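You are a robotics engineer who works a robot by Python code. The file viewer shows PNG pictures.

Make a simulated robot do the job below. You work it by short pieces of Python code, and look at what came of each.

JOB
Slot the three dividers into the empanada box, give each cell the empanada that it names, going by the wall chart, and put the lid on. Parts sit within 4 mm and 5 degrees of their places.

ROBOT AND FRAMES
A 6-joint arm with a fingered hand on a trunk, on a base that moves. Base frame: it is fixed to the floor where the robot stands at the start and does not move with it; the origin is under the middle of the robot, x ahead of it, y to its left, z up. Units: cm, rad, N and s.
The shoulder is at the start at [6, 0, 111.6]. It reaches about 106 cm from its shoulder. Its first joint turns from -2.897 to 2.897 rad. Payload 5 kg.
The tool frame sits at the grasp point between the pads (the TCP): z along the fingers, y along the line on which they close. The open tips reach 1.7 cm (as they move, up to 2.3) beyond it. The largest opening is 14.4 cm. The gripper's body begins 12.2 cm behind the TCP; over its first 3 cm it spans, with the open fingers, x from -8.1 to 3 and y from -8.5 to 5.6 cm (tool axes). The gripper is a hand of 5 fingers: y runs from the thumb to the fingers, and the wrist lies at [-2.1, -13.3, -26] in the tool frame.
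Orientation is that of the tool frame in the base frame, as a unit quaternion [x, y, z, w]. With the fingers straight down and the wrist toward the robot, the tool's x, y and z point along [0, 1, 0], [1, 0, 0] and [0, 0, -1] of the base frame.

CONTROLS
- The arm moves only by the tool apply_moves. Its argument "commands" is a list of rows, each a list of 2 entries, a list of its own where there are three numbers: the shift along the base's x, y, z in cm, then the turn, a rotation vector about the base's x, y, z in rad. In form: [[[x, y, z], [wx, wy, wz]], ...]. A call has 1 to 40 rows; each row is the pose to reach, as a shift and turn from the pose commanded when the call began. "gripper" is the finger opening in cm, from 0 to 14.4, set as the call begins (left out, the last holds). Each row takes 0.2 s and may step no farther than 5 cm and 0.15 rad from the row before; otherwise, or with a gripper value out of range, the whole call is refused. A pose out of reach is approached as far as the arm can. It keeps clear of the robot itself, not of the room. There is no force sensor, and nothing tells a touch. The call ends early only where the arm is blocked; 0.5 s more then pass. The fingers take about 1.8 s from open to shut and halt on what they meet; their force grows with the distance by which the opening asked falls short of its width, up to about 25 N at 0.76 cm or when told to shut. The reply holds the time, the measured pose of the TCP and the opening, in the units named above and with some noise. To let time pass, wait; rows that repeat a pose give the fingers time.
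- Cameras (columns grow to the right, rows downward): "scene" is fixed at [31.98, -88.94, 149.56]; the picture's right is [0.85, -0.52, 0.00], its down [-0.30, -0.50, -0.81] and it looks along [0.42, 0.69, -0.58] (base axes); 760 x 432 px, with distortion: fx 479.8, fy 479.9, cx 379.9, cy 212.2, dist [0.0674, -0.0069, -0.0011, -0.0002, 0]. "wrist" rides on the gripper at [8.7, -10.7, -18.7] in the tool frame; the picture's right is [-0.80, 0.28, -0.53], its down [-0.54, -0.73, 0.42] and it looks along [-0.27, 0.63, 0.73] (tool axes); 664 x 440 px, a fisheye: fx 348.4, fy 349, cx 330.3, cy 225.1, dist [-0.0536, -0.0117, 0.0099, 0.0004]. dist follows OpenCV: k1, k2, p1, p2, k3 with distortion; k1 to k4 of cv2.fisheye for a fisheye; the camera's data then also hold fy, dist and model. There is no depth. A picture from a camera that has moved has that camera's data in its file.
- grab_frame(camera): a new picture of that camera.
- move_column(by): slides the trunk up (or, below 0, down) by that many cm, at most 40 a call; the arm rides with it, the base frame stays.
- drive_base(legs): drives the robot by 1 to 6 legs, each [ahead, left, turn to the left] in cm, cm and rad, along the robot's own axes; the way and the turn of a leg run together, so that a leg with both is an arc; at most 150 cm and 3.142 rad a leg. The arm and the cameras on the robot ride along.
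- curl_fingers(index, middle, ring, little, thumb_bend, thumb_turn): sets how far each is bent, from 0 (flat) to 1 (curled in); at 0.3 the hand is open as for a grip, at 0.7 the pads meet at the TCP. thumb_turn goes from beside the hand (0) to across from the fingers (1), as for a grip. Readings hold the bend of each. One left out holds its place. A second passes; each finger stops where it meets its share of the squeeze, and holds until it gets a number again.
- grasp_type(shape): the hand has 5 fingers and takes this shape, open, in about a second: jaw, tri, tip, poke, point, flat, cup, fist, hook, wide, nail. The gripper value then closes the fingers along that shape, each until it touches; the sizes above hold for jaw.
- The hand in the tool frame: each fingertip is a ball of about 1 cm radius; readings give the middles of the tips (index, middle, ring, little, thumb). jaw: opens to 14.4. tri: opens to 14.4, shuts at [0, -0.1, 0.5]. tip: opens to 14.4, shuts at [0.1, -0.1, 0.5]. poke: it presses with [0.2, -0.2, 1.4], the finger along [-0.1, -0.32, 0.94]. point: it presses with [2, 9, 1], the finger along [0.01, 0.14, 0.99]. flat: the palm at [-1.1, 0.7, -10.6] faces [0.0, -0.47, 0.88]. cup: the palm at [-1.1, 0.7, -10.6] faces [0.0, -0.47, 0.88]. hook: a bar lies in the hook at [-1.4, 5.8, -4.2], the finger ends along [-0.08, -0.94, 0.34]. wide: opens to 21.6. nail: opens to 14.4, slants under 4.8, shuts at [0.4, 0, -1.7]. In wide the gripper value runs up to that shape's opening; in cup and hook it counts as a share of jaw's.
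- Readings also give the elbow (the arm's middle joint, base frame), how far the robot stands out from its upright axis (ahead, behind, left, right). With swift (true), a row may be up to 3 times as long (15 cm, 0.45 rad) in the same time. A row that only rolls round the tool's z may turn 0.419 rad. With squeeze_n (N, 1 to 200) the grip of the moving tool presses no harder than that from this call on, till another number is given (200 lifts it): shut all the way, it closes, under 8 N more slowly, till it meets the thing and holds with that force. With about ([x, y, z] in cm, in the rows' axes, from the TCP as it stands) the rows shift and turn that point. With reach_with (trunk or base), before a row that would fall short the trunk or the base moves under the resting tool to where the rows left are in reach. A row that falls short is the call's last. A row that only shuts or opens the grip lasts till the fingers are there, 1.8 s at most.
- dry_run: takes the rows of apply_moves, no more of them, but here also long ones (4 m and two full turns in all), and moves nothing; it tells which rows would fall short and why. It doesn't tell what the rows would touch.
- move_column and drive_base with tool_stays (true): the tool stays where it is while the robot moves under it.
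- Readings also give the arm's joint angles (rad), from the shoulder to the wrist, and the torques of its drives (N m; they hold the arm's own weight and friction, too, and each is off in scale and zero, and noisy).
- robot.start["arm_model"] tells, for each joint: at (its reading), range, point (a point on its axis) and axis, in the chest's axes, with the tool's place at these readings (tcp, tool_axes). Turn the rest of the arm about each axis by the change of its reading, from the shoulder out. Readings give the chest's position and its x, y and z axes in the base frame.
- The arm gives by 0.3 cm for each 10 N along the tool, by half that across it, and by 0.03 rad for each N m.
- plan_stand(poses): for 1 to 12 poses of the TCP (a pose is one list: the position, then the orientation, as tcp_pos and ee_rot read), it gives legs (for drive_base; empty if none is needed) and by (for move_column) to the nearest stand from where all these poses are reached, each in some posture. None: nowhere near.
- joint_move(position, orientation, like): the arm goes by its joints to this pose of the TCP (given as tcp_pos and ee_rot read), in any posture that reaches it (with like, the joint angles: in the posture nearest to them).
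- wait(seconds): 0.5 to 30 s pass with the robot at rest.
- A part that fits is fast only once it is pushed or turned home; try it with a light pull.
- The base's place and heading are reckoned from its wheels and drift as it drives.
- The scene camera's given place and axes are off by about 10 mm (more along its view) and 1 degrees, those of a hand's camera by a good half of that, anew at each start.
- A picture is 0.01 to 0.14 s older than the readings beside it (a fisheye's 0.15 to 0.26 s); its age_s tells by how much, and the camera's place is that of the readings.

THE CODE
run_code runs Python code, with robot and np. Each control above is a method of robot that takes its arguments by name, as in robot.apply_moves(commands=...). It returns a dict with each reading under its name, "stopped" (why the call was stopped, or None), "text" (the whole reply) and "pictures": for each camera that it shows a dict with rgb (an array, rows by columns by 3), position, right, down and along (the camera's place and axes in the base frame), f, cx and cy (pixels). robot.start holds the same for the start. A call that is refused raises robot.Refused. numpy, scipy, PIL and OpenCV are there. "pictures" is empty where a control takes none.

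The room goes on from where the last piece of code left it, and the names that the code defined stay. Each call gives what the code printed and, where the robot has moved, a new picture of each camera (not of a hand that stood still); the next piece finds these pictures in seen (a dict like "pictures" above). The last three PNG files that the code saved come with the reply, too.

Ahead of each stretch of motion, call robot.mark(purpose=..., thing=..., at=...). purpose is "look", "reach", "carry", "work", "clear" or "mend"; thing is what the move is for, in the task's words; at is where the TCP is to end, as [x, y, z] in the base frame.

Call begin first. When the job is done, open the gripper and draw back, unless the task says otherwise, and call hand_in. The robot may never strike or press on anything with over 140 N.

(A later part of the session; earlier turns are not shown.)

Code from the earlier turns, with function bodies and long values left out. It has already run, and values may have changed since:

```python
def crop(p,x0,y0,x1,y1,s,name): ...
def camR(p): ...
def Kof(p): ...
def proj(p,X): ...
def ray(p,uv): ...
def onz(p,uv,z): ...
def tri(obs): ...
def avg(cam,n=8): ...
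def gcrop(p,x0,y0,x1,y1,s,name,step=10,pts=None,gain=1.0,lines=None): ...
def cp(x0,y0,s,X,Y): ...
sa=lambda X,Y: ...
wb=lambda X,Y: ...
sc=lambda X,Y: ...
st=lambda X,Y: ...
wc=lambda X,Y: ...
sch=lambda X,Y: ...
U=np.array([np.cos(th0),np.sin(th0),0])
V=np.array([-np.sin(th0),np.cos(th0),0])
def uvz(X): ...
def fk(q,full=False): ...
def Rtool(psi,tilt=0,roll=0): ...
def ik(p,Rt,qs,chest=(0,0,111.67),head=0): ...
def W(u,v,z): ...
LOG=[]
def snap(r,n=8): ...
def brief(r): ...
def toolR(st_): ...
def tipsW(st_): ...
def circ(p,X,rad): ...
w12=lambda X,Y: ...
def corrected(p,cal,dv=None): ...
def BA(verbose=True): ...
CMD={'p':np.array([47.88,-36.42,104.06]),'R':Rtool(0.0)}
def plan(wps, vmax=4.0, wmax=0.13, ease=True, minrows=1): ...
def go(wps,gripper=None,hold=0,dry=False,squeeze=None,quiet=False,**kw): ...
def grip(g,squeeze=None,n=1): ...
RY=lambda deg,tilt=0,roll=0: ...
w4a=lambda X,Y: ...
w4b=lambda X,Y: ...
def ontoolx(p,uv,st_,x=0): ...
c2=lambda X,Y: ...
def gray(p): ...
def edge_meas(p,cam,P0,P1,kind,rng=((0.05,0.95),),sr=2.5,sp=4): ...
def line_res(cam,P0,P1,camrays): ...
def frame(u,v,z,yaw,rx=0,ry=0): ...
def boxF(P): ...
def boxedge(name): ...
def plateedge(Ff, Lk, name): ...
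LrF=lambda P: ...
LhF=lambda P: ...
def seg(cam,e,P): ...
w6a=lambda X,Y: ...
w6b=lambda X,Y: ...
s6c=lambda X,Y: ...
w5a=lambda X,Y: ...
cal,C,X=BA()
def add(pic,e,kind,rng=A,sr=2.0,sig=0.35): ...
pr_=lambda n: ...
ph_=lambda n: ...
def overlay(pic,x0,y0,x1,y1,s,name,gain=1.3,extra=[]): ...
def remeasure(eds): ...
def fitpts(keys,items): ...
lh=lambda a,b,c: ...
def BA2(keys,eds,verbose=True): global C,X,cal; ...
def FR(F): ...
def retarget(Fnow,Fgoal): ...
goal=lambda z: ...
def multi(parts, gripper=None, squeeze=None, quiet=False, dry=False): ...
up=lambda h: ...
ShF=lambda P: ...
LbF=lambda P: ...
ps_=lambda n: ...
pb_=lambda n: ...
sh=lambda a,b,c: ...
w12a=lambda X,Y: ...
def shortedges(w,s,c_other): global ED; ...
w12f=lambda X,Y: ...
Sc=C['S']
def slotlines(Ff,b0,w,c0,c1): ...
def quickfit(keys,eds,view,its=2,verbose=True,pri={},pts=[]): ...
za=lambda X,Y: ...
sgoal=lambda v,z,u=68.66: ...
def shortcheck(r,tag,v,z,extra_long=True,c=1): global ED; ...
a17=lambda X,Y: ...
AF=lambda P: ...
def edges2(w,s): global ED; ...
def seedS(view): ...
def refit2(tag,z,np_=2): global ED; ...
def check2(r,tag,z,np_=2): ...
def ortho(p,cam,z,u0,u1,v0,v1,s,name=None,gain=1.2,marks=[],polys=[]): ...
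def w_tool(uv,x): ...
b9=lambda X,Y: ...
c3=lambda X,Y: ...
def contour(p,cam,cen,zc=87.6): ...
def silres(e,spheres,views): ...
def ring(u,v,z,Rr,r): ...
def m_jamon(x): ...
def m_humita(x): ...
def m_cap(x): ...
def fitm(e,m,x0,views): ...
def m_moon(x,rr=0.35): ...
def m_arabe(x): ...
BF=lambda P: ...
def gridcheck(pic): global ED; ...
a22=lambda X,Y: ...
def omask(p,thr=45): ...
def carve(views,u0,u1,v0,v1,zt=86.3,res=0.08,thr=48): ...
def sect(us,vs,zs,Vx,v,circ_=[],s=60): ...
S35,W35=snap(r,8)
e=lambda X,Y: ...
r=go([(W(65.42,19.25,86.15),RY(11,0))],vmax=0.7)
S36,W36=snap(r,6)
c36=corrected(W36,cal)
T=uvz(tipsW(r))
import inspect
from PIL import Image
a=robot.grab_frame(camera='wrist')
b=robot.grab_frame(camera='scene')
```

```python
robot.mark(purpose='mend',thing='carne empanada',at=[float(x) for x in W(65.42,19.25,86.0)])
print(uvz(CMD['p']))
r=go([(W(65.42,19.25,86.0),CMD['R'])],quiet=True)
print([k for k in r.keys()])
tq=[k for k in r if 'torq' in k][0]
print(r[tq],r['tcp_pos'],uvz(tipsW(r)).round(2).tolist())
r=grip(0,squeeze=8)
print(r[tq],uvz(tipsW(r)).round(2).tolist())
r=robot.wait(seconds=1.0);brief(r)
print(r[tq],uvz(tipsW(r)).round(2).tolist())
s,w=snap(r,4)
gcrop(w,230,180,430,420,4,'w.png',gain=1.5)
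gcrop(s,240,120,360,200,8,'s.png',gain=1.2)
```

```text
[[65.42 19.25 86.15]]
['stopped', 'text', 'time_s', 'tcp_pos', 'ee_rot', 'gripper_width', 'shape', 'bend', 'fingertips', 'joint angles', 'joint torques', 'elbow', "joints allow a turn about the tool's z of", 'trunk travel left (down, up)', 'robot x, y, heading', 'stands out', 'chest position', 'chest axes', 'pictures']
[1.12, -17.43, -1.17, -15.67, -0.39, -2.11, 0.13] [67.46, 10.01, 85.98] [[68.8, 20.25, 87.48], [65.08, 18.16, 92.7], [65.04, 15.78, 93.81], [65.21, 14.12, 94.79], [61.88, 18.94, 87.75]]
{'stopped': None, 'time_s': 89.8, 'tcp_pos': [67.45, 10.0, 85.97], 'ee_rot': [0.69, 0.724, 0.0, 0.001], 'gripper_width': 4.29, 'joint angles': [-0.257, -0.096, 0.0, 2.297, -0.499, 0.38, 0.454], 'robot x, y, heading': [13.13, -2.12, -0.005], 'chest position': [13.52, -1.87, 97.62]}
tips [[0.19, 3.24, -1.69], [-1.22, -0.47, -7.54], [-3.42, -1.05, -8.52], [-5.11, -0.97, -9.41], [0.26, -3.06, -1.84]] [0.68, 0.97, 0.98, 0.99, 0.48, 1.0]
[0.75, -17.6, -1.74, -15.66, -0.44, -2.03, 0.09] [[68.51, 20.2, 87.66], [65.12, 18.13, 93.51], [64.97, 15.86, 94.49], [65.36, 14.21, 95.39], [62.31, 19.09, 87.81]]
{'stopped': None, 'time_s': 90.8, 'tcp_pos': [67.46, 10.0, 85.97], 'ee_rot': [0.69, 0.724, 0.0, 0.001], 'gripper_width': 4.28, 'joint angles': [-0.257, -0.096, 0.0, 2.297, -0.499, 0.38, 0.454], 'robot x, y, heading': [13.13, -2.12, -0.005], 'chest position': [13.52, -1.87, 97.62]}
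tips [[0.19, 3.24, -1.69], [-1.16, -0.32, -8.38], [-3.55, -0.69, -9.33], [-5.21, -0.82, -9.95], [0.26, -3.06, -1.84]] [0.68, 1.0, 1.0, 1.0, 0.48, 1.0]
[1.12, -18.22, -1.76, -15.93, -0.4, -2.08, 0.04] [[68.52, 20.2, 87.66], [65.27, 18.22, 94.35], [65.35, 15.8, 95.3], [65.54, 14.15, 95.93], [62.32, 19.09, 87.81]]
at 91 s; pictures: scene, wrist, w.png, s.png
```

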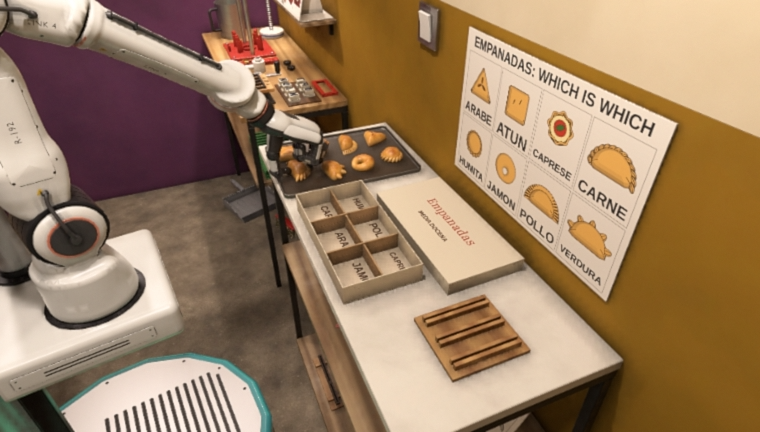

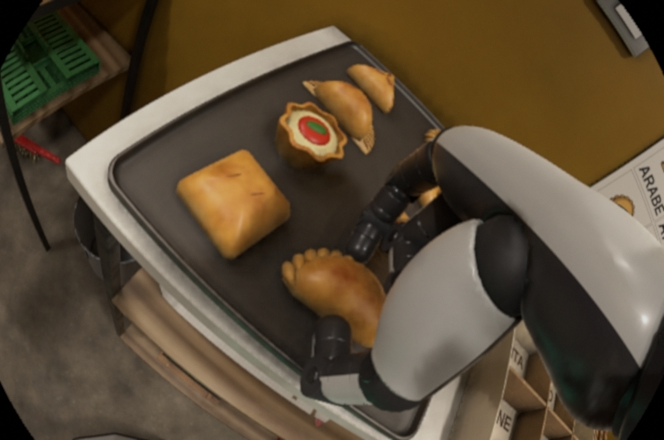

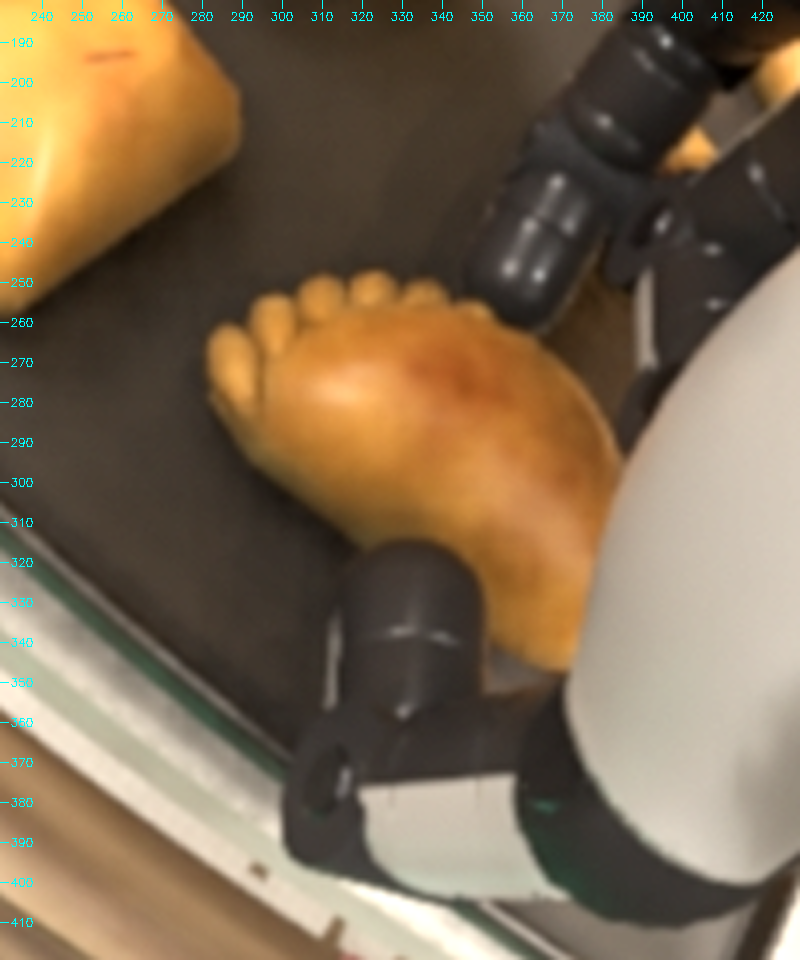

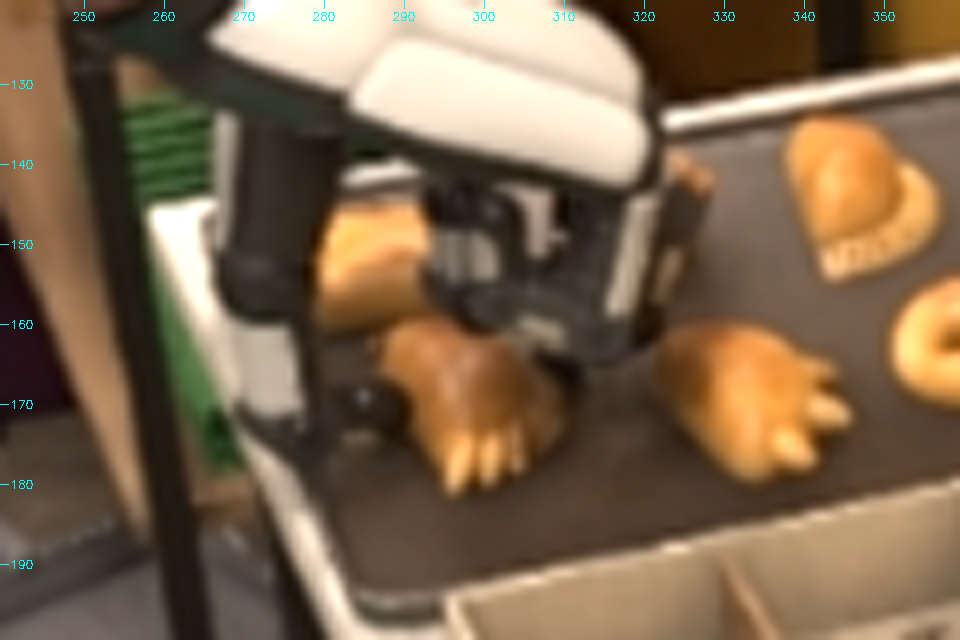

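```python
w0,s0=w,s
robot.mark(purpose='carry',thing='carne empanada',at=[float(x) for x in W(65.42,19.25,88.0)])
r=robot.apply_moves(commands=[[[0,0,h],[0,0,0]] for h in (0.3,0.8,1.4,2.0)])
CMD['p']=CMD['p']+np.array([0,0,2.0]);brief(r)
s,w=snap(r,4)
gcrop(w,230,180,430,420,4,'w.png',gain=1.5)
gcrop(s,240,120,360,200,8,'s.png',gain=1.2)
```

```text
{'stopped': None, 'time_s': 92.0, 'tcp_pos': [67.65, 10.01, 88.12], 'ee_rot': [0.69, 0.724, 0.0, 0.001], 'gripper_width': 4.28, 'joint angles': [-0.258, -0.124, 0.0, 2.272, -0.463, 0.438, 0.386], 'robot x, y, heading': [13.13, -2.12, -0.005], 'chest position': [13.52, -1.87, 97.62]}
tips [[0.19, 3.24, -1.69], [-1.16, -0.32, -8.38], [-3.55, -0.69, -9.33], [-5.21, -0.82, -9.95], [0.26, -3.06, -1.84]] [0.68, 1.0, 1.0, 1.0, 0.48, 1.0]
at 92 s; pictures: scene, wrist, w.png, s.png
```

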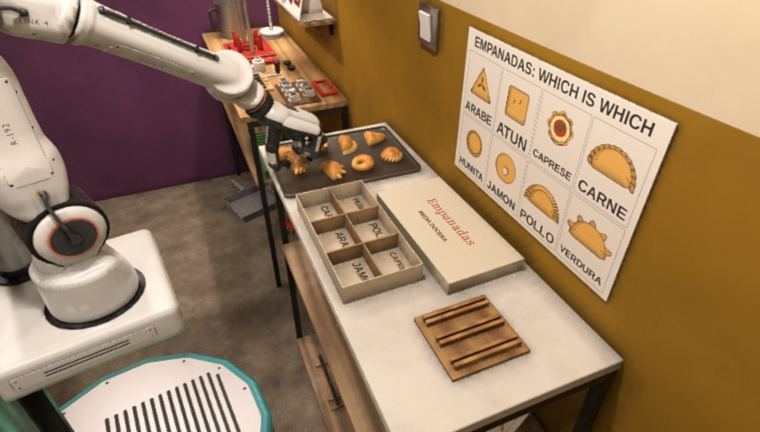

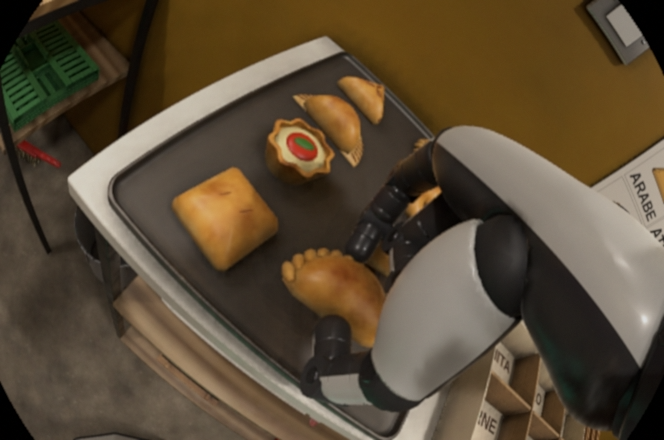

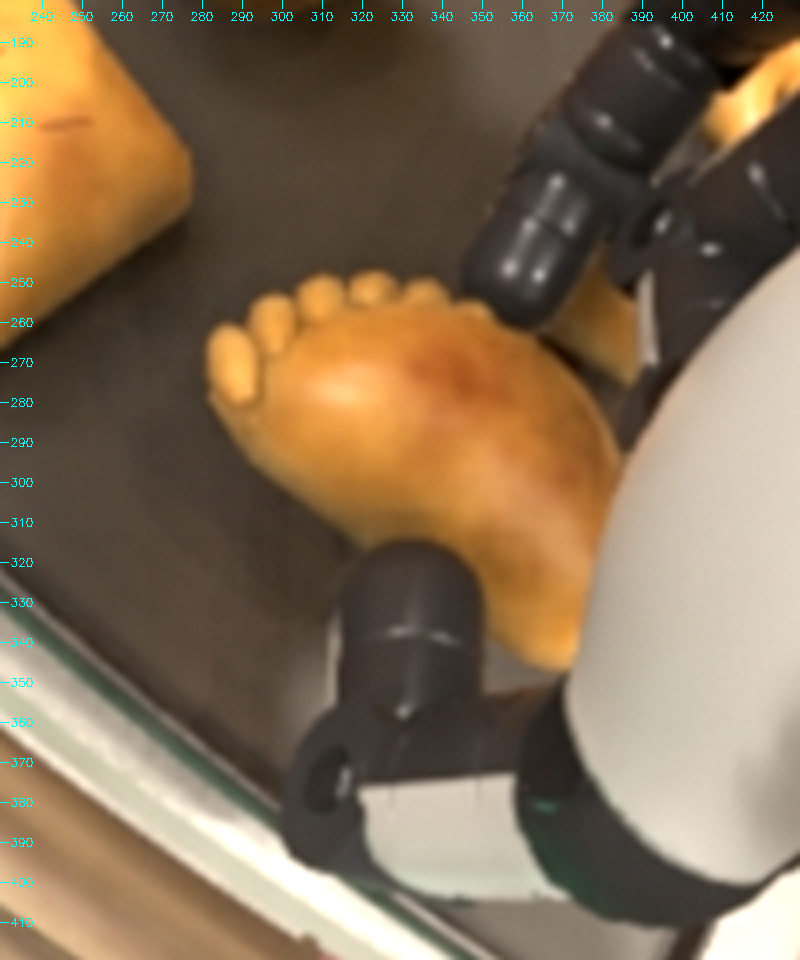

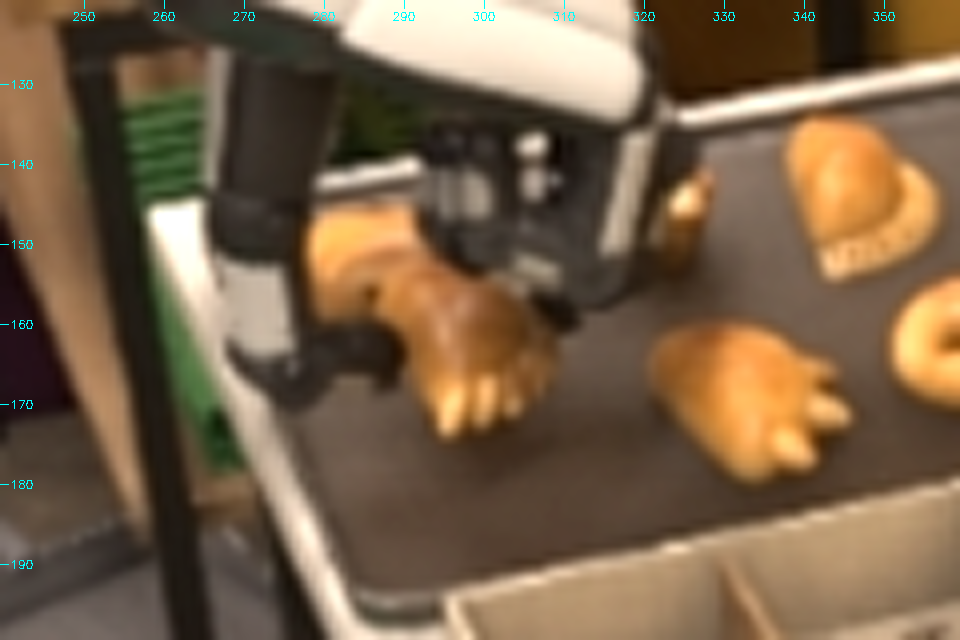

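```python
cw=corrected(w0,cal)
a=ortho(w0,cw,86.75,60,72,12,26,50,None,gain=1.4,marks=[(63.1,19.3),(63.1,23.65),(63.1,14.95),(68.2,19.3)])
b=ortho(s0,Sc,86.75,60,72,12,26,50,None,gain=1.3,marks=[(63.1,19.3),(63.1,23.65),(63.1,14.95),(68.2,19.3)])
Image.fromarray(np.hstack([a,b])).save('o.png')
print(uvz(np.array(w0['state']['tcp_pos'])),uvz(np.array(w['state']['tcp_pos'])))
```

```text
[[65.38 19.41 85.97]] [[65.56 19.44 88.12]]
at 92 s; pictures: o.png
```

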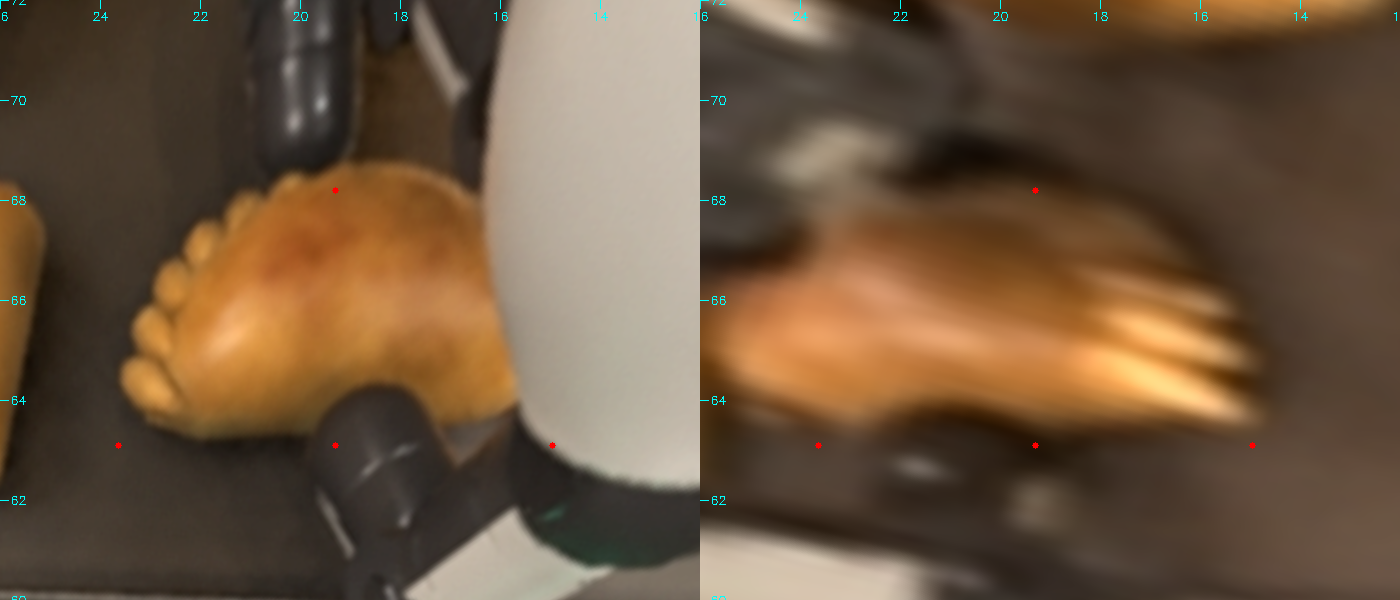

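```python
tgt=W(64.38,-0.28,89.85)
robot.mark(purpose='carry',thing='carne empanada',at=[float(x) for x in tgt])
r=multi([([(W(65.35,18.2,90.8),RY(11)),(W(65.1,14,92.0),RY(10)),(W(64.5,3,92.0),RY(8.3)),(W(64.38,-0.1,91.2),RY(8)),(tgt,RY(8))],dict(vmax=2.5))])
s,w=snap(r,6)
gcrop(w,230,180,430,420,4,'w.png',gain=1.5)
gcrop(s,270,150,390,250,8,'s.png',gain=1.1)
print(r[tq])
```

```text
{'stopped': None, 'time_s': 94.6, 'tcp_pos': [63.57, -9.34, 89.81], 'ee_rot': [0.707, 0.707, -0.001, -0.002], 'gripper_width': 4.28, 'joint angles': [0.302, -0.26, 0.0, 2.346, 0.269, 0.543, -0.749], 'robot x, y, heading': [13.13, -2.12, -0.005], 'chest position': [13.5, -1.91, 97.62]}
tips [[0.19, 3.24, -1.69], [-1.16, -0.32, -8.38], [-3.55, -0.69, -9.33], [-5.21, -0.82, -9.95], [0.26, -3.06, -1.84]] [0.68, 1.0, 1.0, 1.0, 0.48, 1.0]
uvz [64.25 -0.29 89.81] err [-0.13  0.01 -0.04] [0.0014, 0.0042, 0.0017] 11 rows
[0.36, -14.67, -2.35, -16.81, 0.64, -1.7, 0.05]
at 95 s; pictures: scene, wrist, w.png, s.png
```

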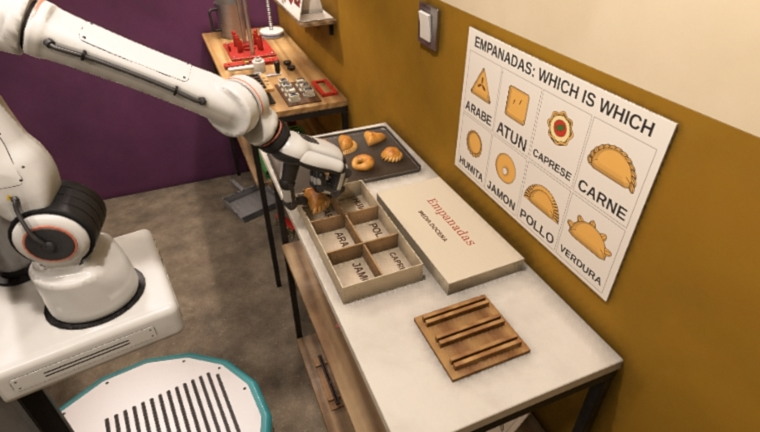

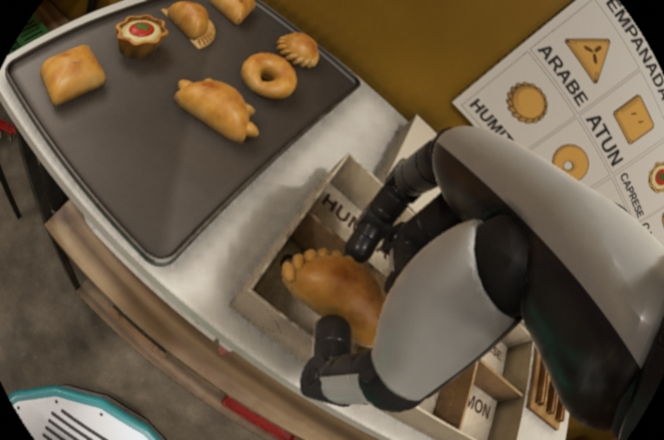

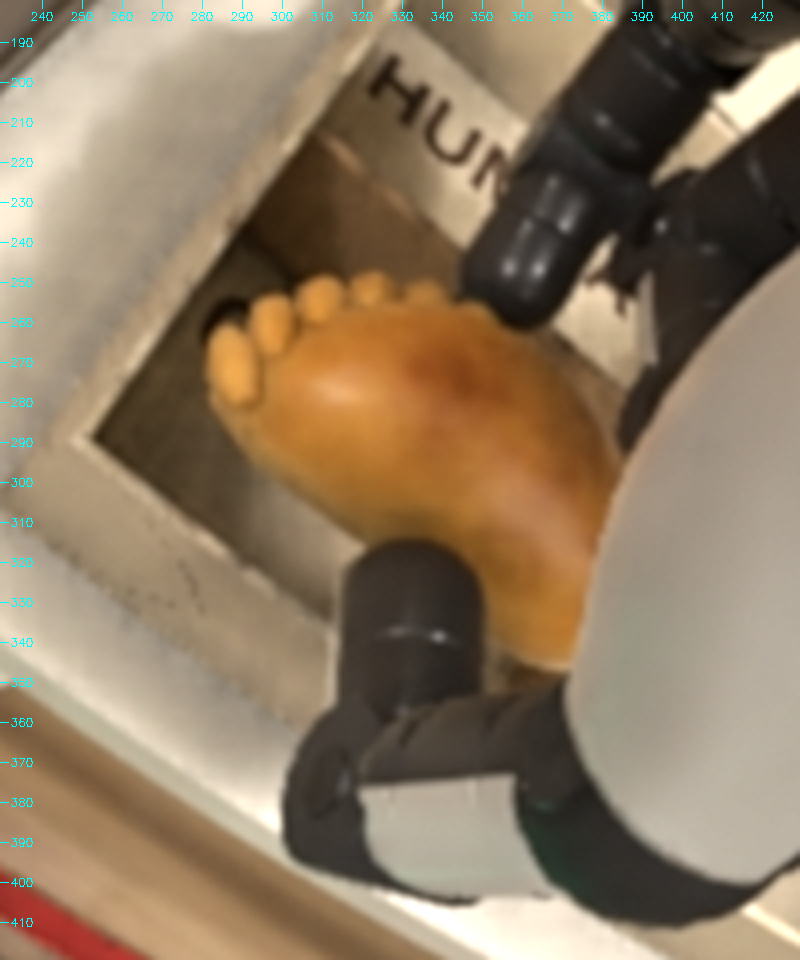

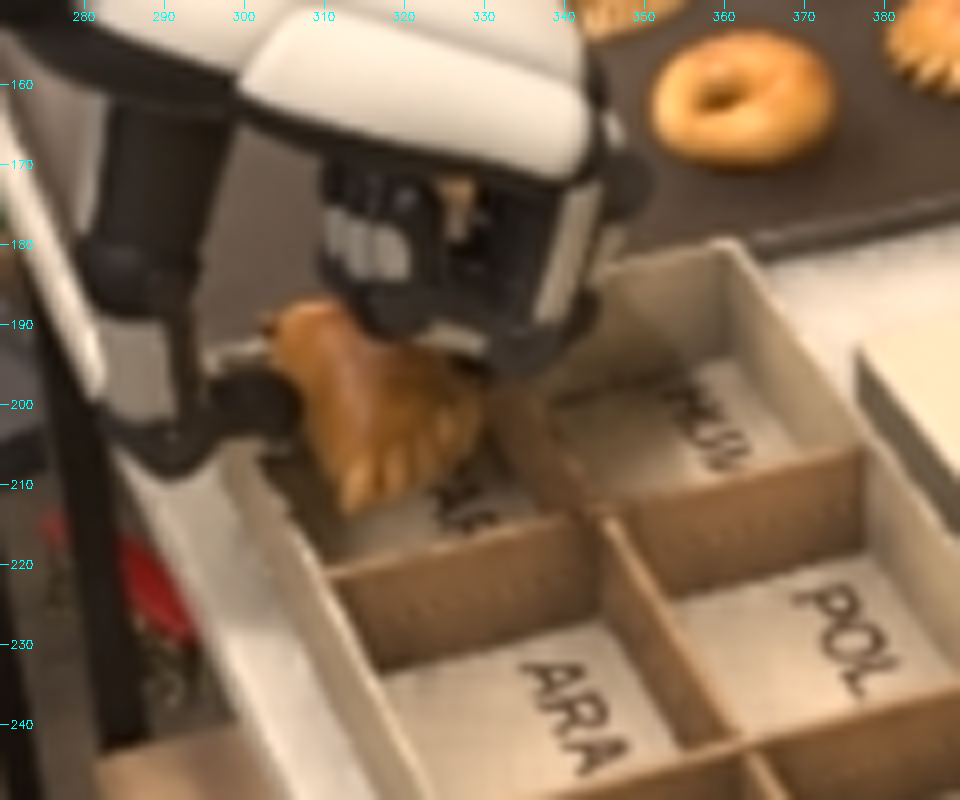

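```python
cell=lambda uc,vc:[(uc-3.71,vc-4.95),(uc+3.71,vc-4.95),(uc+3.71,vc+4.95),(uc-3.71,vc+4.95),(uc-3.71,vc-4.95)]
cw=corrected(w,cal)
ims=[]
for p_,c_ in((w,cw),(s,Sc)):
    ims.append(np.hstack([ortho(p_,c_,z,59,71,-7.5,6.5,40,None,gain=1.4,polys=[cell(64.79,-0.46)]) for z in (90.1,90.55)]))
Image.fromarray(np.vstack(ims)).save('o.png')
```

```text
at 95 s; pictures: o.png
```

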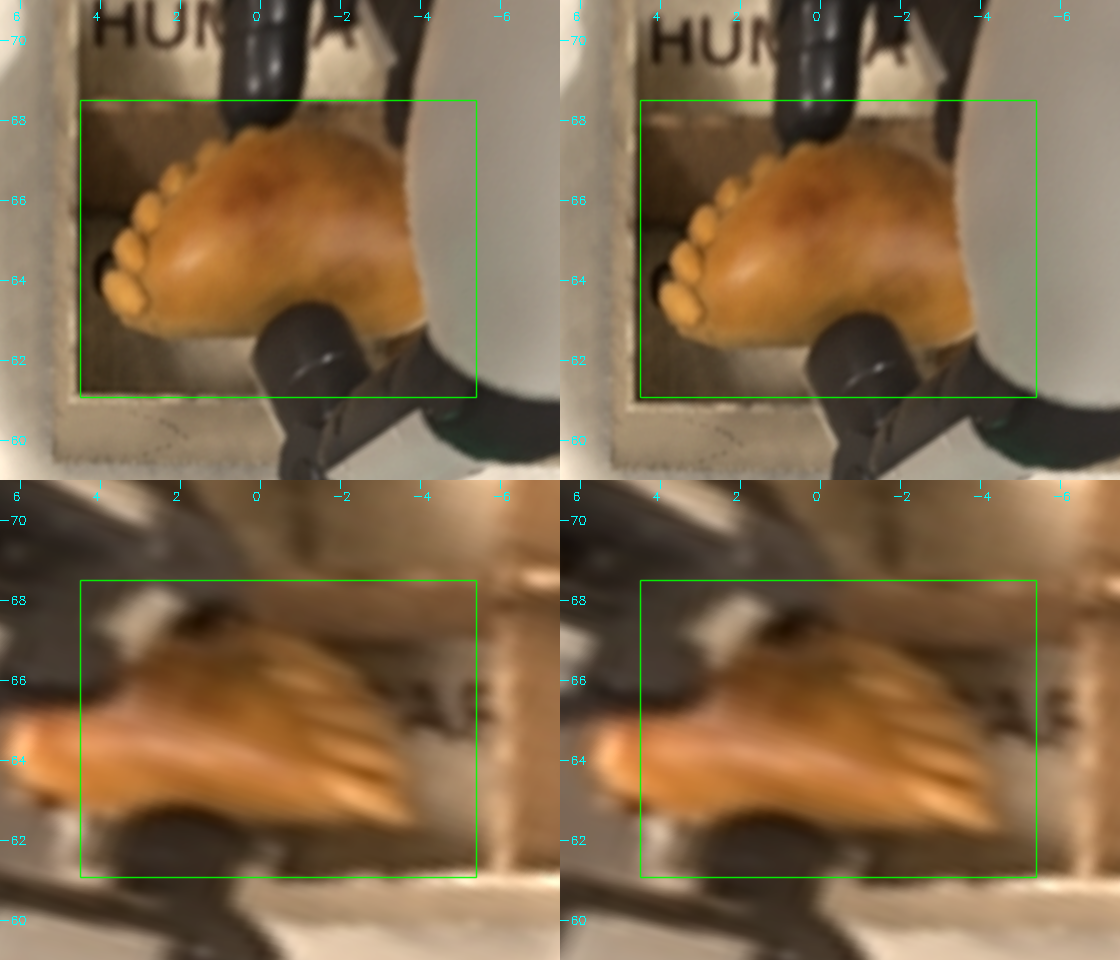

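```python
robot.mark(purpose='clear',thing='carne empanada',at=[float(x) for x in W(64.38,-0.42,89.75)])
r=go([(W(64.38,-0.42,89.75),CMD['R'])],gripper=5.3,hold=2)
print(r[tq],uvz(tipsW(r)).round(2).tolist())
s,w=snap(r,4)
gcrop(w,230,180,430,420,4,'w.png',gain=1.5)
gcrop(s,270,150,390,250,8,'s.png',gain=1.1)
```

```text
{'stopped': None, 'time_s': 95.7, 'tcp_pos': [63.8, -9.55, 89.92], 'ee_rot': [0.707, 0.707, -0.002, 0.0], 'gripper_width': 5.16, 'joint angles': [0.304, -0.257, 0.0, 2.342, 0.269, 0.541, -0.749], 'robot x, y, heading': [13.13, -2.12, -0.005], 'chest position': [13.5, -1.91, 97.62]}
tips [[0.09, 3.6, -1.19], [-1.21, -0.57, -7.35], [-3.46, -1.04, -8.57], [-5.2, -1.11, -9.4], [0.12, -3.57, -1.42]] [0.62, 0.95, 0.98, 0.99, 0.45, 1.0]
uvz [64.51 -0.47 89.92] err [ 0.12 -0.06  0.17] [-0.0028, 0.0028, 0.0017] 3 rows
[0.64, -13.42, -2.0, -15.81, 0.36, -1.35, 0.1] [[68.06, 0.13, 91.1], [64.13, -1.72, 97.27], [63.99, -4.01, 98.5], [64.17, -5.74, 99.34], [60.96, -0.84, 91.35]]
at 96 s; pictures: scene, wrist, w.png, s.png
```

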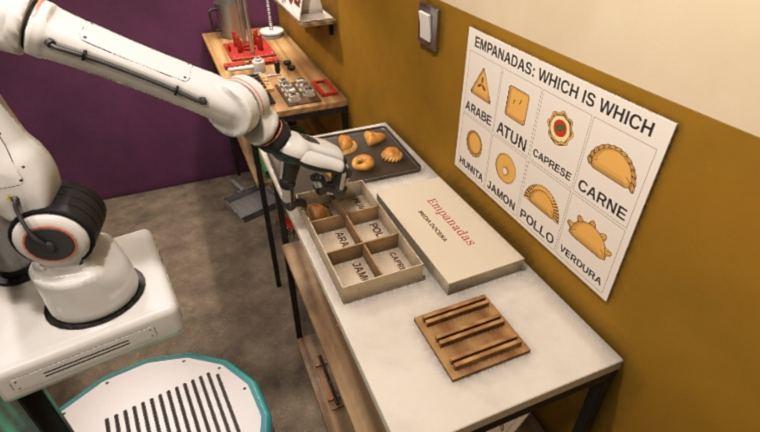

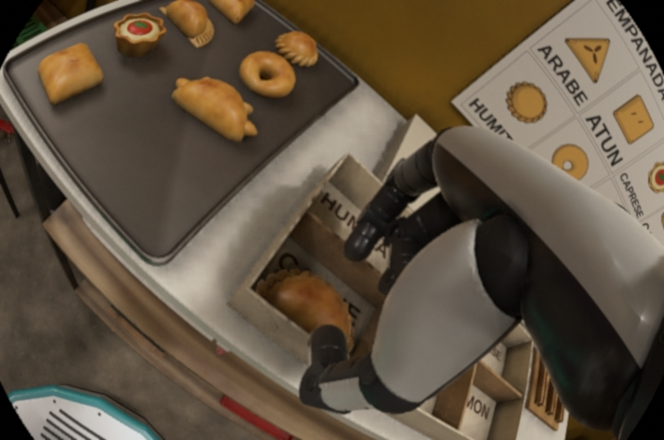

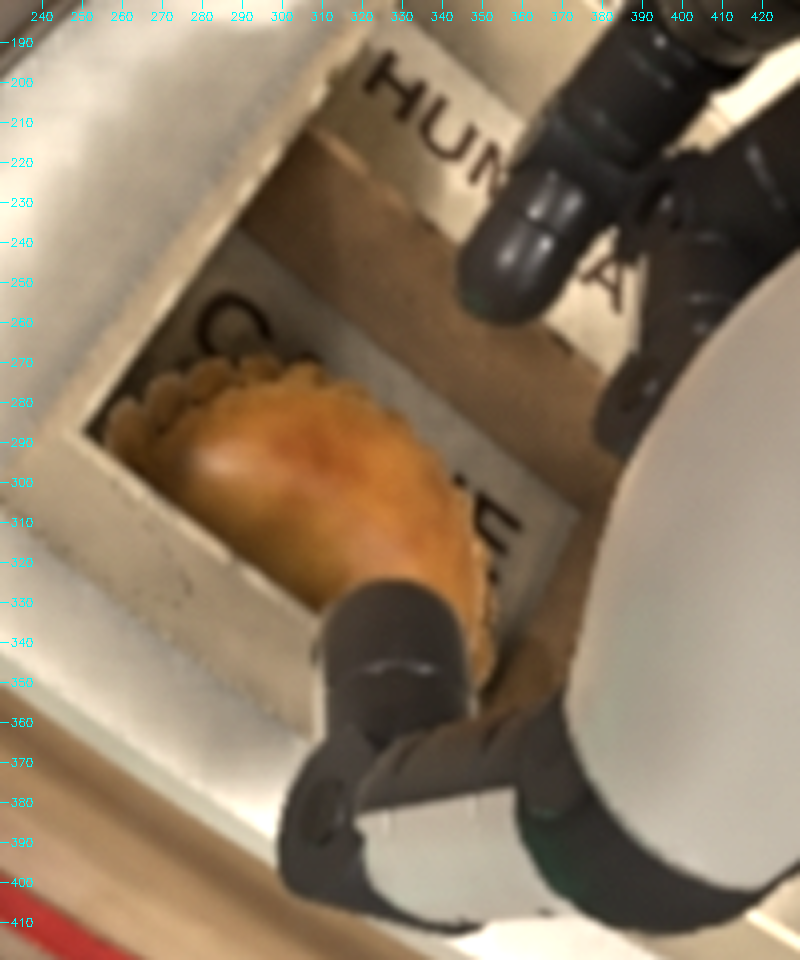

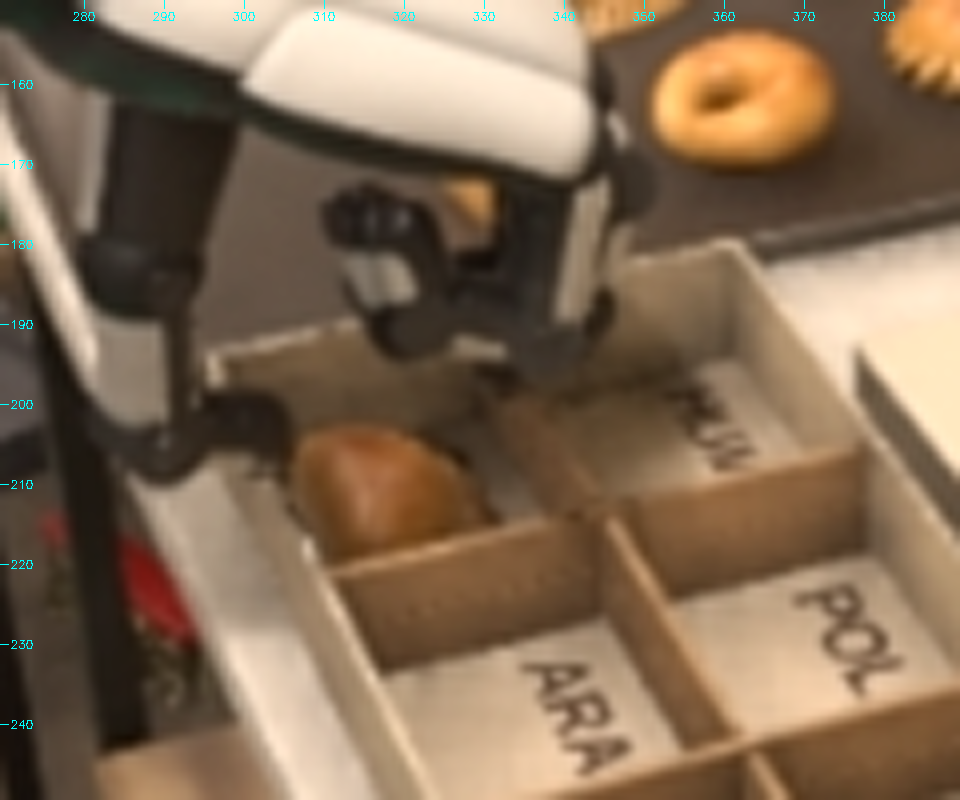

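```python
wA=w0; wB=w; sB=s
cA=corrected(wA,cal);cB=corrected(wB,cal)
gcrop(wA,260,50,410,180,7,'a.png',gain=1.3)
gcrop(wB,100,0,330,110,6,'b.png',gain=1.3)
print(len(LOG))
for i,(s_,w_) in enumerate(LOG):
    st=w_['state'];Rm=toolR(st);print(i,uvz(np.array(st['tcp_pos']))[0],round(np.degrees(np.arctan2(Rm[:,1]@V,Rm[:,1]@U)),1),st.get('shape'),st.get('gripper_width'))
gcrop(LOG[0][0],280,110,420,200,8,'c.png',gain=1.1)
```

```text
40
0 [ 52.44 -29.32 117.95] 8.1 jaw 14.39
1 [ 52.58 -29.25 104.06] 8.1 jaw 14.39
2 [ 52.5  -29.33 104.04] 8.0 tri 14.2
3 [ 77.78 -45.57  94.55] -89.9 tri 2.15
4 [ 77.43 -45.21  89.82] -89.9 tri 0.17
5 [ 68.56 -10.8   94.22] -0.0 tri 0.09
6 [ 68.45 -10.82  93.22] 1.3 tri 0.09
7 [ 68.58 -10.98  89.2 ] 1.3 tri 0.09
8 [ 68.62 -10.93  89.12] 1.4 tri 2.08
9 [ 73.78 -40.76  89.73] -89.9 tri 2.09
10 [ 73.73 -40.75  89.78] -89.9 tri 0.06
11 [64.79 -5.52 94.05] -89.9 tri 0.04
12 [64.94 -5.83 93.19] -88.9 tri 0.0
13 [64.85 -5.88 91.92] -87.8 tri 0.0
14 [65.   -5.76 89.11] -88.0 tri 0.0
15 [ 73.76 -36.16  89.74] -90.3 tri 2.09
16 [ 64.88 -15.78  93.73] -88.7 tri 0.01
17 [ 64.99 -16.03  93.28] -89.7 tri 0.01
18 [ 64.89 -16.05  91.66] -89.7 tri 0.01
19 [ 64.93 -15.89  89.27] -89.7 tri 0.02
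20 [ 64.75 -16.02  89.03] -89.7 tri 2.06
21 [64.92 16.56 93.4 ] -9.5 tri 5.22
22 [64.96 16.47 88.6 ] -9.9 tri 5.02
23 [64.95 16.43 88.63] -10.0 tri 3.42
24 [64.77 -0.36 93.46] -0.3 tri 0.0
25 [65.25 16.05 91.17] -8.8 tri 5.13
26 [65.13 15.88 88.25] -8.7 tri 5.13
27 [65.23 15.9  88.21] -8.7 tri 3.86
28 [65.23 15.87 89.58] -8.7 tri 3.57
29 [65.2  15.94 91.02] -8.7 tri 1.75
30 [65.2  15.94 91.01] -8.7 tri 5.25
31 [65.09 15.81 88.16] -5.7 tri 2.25
32 [65.1  15.81 88.16] -5.7 tri 2.24
33 [65.44 19.03 91.03] 0.7 nail 5.36
34 [65.5  19.27 88.93] 10.9 nail 4.41
35 [65.47 19.44 86.19] 10.9 nail 4.51
36 [65.38 19.41 85.97] 10.9 nail 4.28
37 [65.56 19.44 88.12] 10.9 nail 4.28
38 [64.25 -0.29 89.81] 8.1 nail 4.28
39 [64.51 -0.47 89.92] 8.1 nail 5.16
at 96 s; pictures: a.png, b.png, c.png
```

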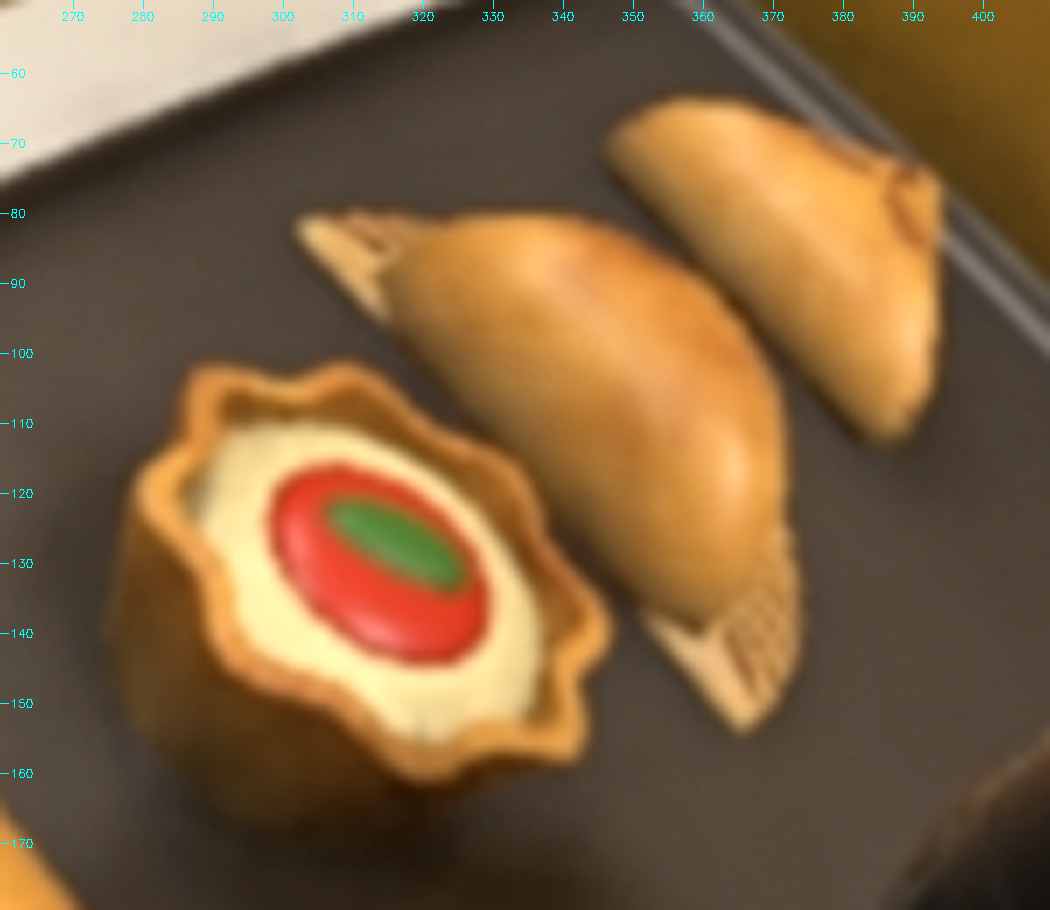

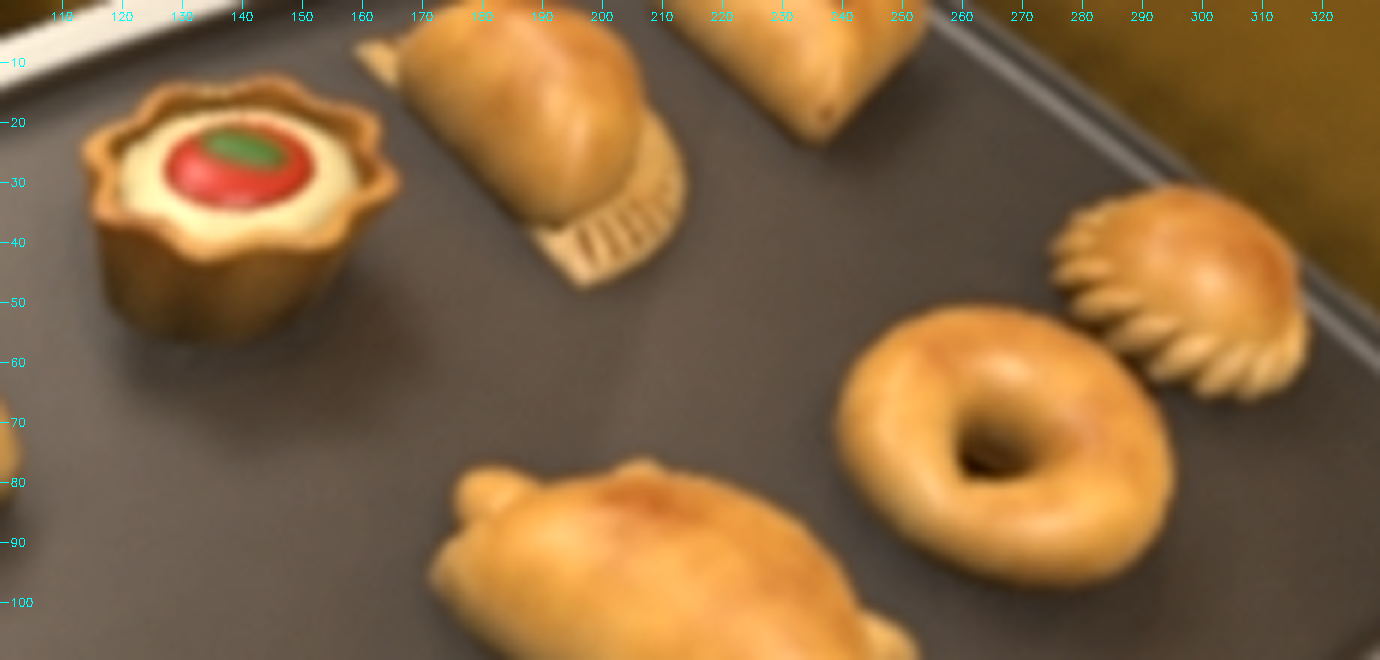

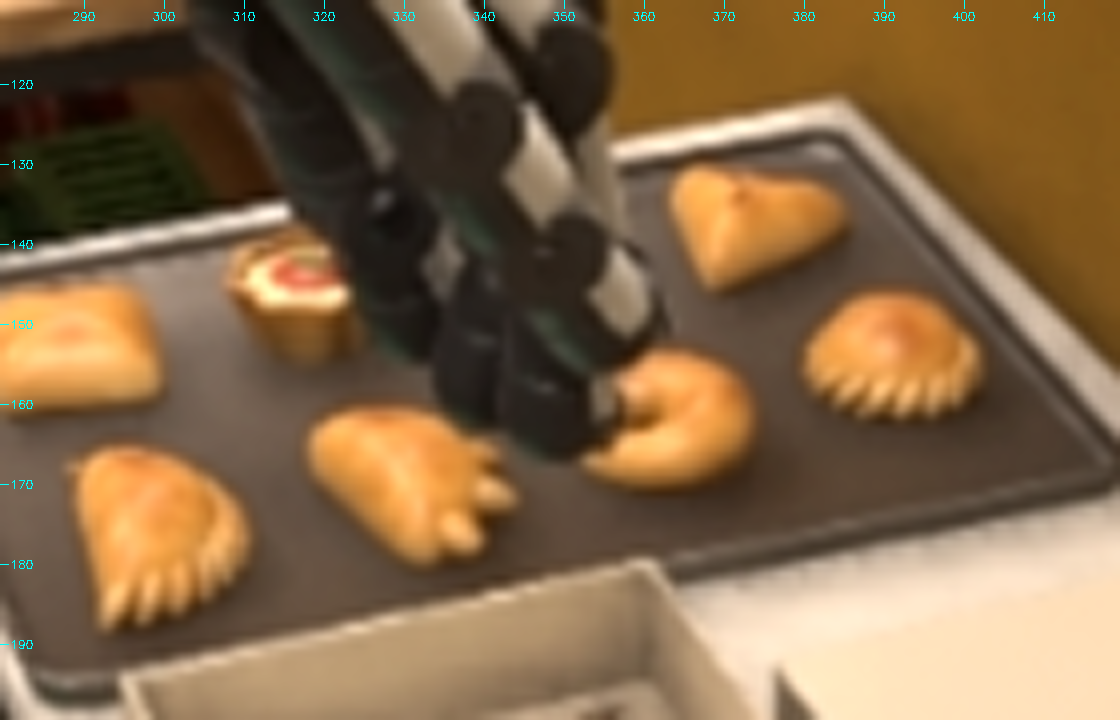

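```python
from scipy.optimize import least_squares
LA=[cp(260,50,7,*q) for q in [(200,375),(345,370),(510,460),(607,630),(578,755),(428,780),(235,670),(140,490)]]
LB=[cp(100,0,6,*q) for q in [(85,155),(155,90),(275,78),(372,115),(398,182),(338,243),(200,255),(97,217)]]
def circres(x,sets):
    out=[]
    for c_,L in sets:
        for q in L:
            X=uvz(onz(c_,np.array(q),x[2]))[0]
            out.append(np.hypot(X[0]-x[0],X[1]-x[1])-x[3])
    return out
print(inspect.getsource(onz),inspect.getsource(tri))
f=least_squares(circres,[73.3,27.8,89,2.7],args=([(cA,LA),(cB,LB)],));print(f.x.round(2),np.round(f.fun,2))
for q in LA: X=uvz(onz(cA,np.array(q),f.x[2]))[0];print(round(np.degrees(np.arctan2(X[1]-f.x[1],X[0]-f.x[0]))),end=' ')
print()
BA=[cp(260,50,7,*q) for q in [(112,680),(150,755),(215,810),(290,832)]]
BB=[cp(100,0,6,*q) for q in [(110,300),(150,332),(210,342),(270,332)]]
for c_,L in ((cA,BA),(cB,BB)):
    print([round(float(np.hypot(*(uvz(onz(c_,np.array(q),86.4))[0][:2]-f.x[:2]))),2) for q in L])
```

```text
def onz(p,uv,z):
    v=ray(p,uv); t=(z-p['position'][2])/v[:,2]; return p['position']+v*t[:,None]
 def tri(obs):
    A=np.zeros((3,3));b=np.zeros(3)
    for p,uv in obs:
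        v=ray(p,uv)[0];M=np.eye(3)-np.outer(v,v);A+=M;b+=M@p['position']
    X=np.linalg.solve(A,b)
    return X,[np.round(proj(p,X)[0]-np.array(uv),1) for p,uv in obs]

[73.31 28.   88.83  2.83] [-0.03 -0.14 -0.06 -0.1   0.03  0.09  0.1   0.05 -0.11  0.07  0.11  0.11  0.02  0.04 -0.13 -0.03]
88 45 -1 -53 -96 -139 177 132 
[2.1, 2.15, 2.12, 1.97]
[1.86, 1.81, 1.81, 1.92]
at 96 s; pictures: none, as the robot has not moved
```

```python
robot.mark(purpose='clear',thing='carne empanada',at=[float(x) for x in W(64.6,0.5,94.0)])
r=multi([([(W(64.38,-0.42,91.6),RY(8)),(W(64.6,0.5,94.0),RY(5))],dict(vmax=2.5))])
r=robot.grasp_type(shape='tip');brief(r)
tgt=W(73.3,28.0,91.8)
robot.mark(purpose='reach',thing='caprese empanada',at=[float(x) for x in W(73.3,28.0,88.8)])
r=multi([([(W(68,12,96),RY(-28)),(W(72.8,26.5,94.8),RY(-64)),(tgt,RY(-68))],dict(vmax=4))],gripper=6.7)
s,w=snap(r,6)
print(r[tq],uvz(tipsW(r)).round(2).tolist())
gcrop(w,230,140,430,380,4,'w.png',gain=1.5)
gcrop(s,260,90,380,190,8,'s.png',gain=1.1)
```

```text
{'stopped': None, 'time_s': 96.9, 'tcp_pos': [64.16, -8.48, 93.96], 'ee_rot': [0.727, 0.686, -0.001, 0.002], 'gripper_width': 5.27, 'joint angles': [0.248, -0.312, 0.0, 2.283, 0.058, 0.63, -0.504], 'robot x, y, heading': [13.12, -2.12, -0.005], 'chest position': [13.5, -1.9, 97.62]}
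tips [[0.09, 3.6, -1.19], [-1.22, -0.59, -6.69], [-3.53, -1.01, -7.92], [-5.12, -1.24, -8.79], [0.14, -3.77, -1.3]] [0.62, 0.93, 0.95, 0.96, 0.48, 1.0]
uvz [64.71  0.64 93.96] err [ 0.13  0.13 -0.04] [-0.0043, -0.0013, -0.0039] 4 rows
{'stopped': None, 'time_s': 97.8, 'tcp_pos': [64.16, -8.49, 93.95], 'ee_rot': [0.726, 0.688, -0.001, 0.002], 'gripper_width': 13.85, 'joint angles': [0.248, -0.312, 0.0, 2.283, 0.059, 0.63, -0.508], 'robot x, y, heading': [13.13, -2.12, -0.005], 'chest position': [13.49, -1.91, 97.62]}
tips [[0.0, 7.63, 0.54], [-1.22, -0.59, -6.69], [-3.53, -1.01, -7.92], [-5.12, -1.24, -8.79], [0.04, -8.24, 0.3]] [0.32, 0.93, 0.95, 0.96, 0.31, 0.97]
{'stopped': None, 'time_s': 101.5, 'tcp_pos': [76.75, 17.37, 91.89], 'ee_rot': [0.993, 0.12, -0.001, 0.002], 'gripper_width': 6.62, 'joint angles': [-0.548, 0.501, 0.0, 1.379, -1.185, 1.815, 1.428], 'robot x, y, heading': [13.13, -2.12, -0.005], 'chest position': [13.68, -1.9, 97.56]}
tips [[0.0, 4.29, 0.52], [-1.22, -0.59, -6.69], [-3.53, -1.01, -7.92], [-5.21, -1.26, -8.85], [-0.06, -4.47, 0.43]] [0.51, 0.93, 0.95, 0.96, 0.52, 1.0]
uvz [73.54 28.01 91.89] err [ 0.24 -0.02  0.09] [-0.0042, 0.0015, -0.0021] 12 rows
[1.05, -30.78, -2.02, -14.66, -2.31, -0.32, 0.03] [[75.14, 24.03, 91.39], [72.19, 28.13, 98.58], [69.89, 27.67, 99.81], [68.24, 27.28, 100.75], [71.81, 32.13, 91.44]]
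at 101 s; pictures: scene, wrist, w.png, s.png
```

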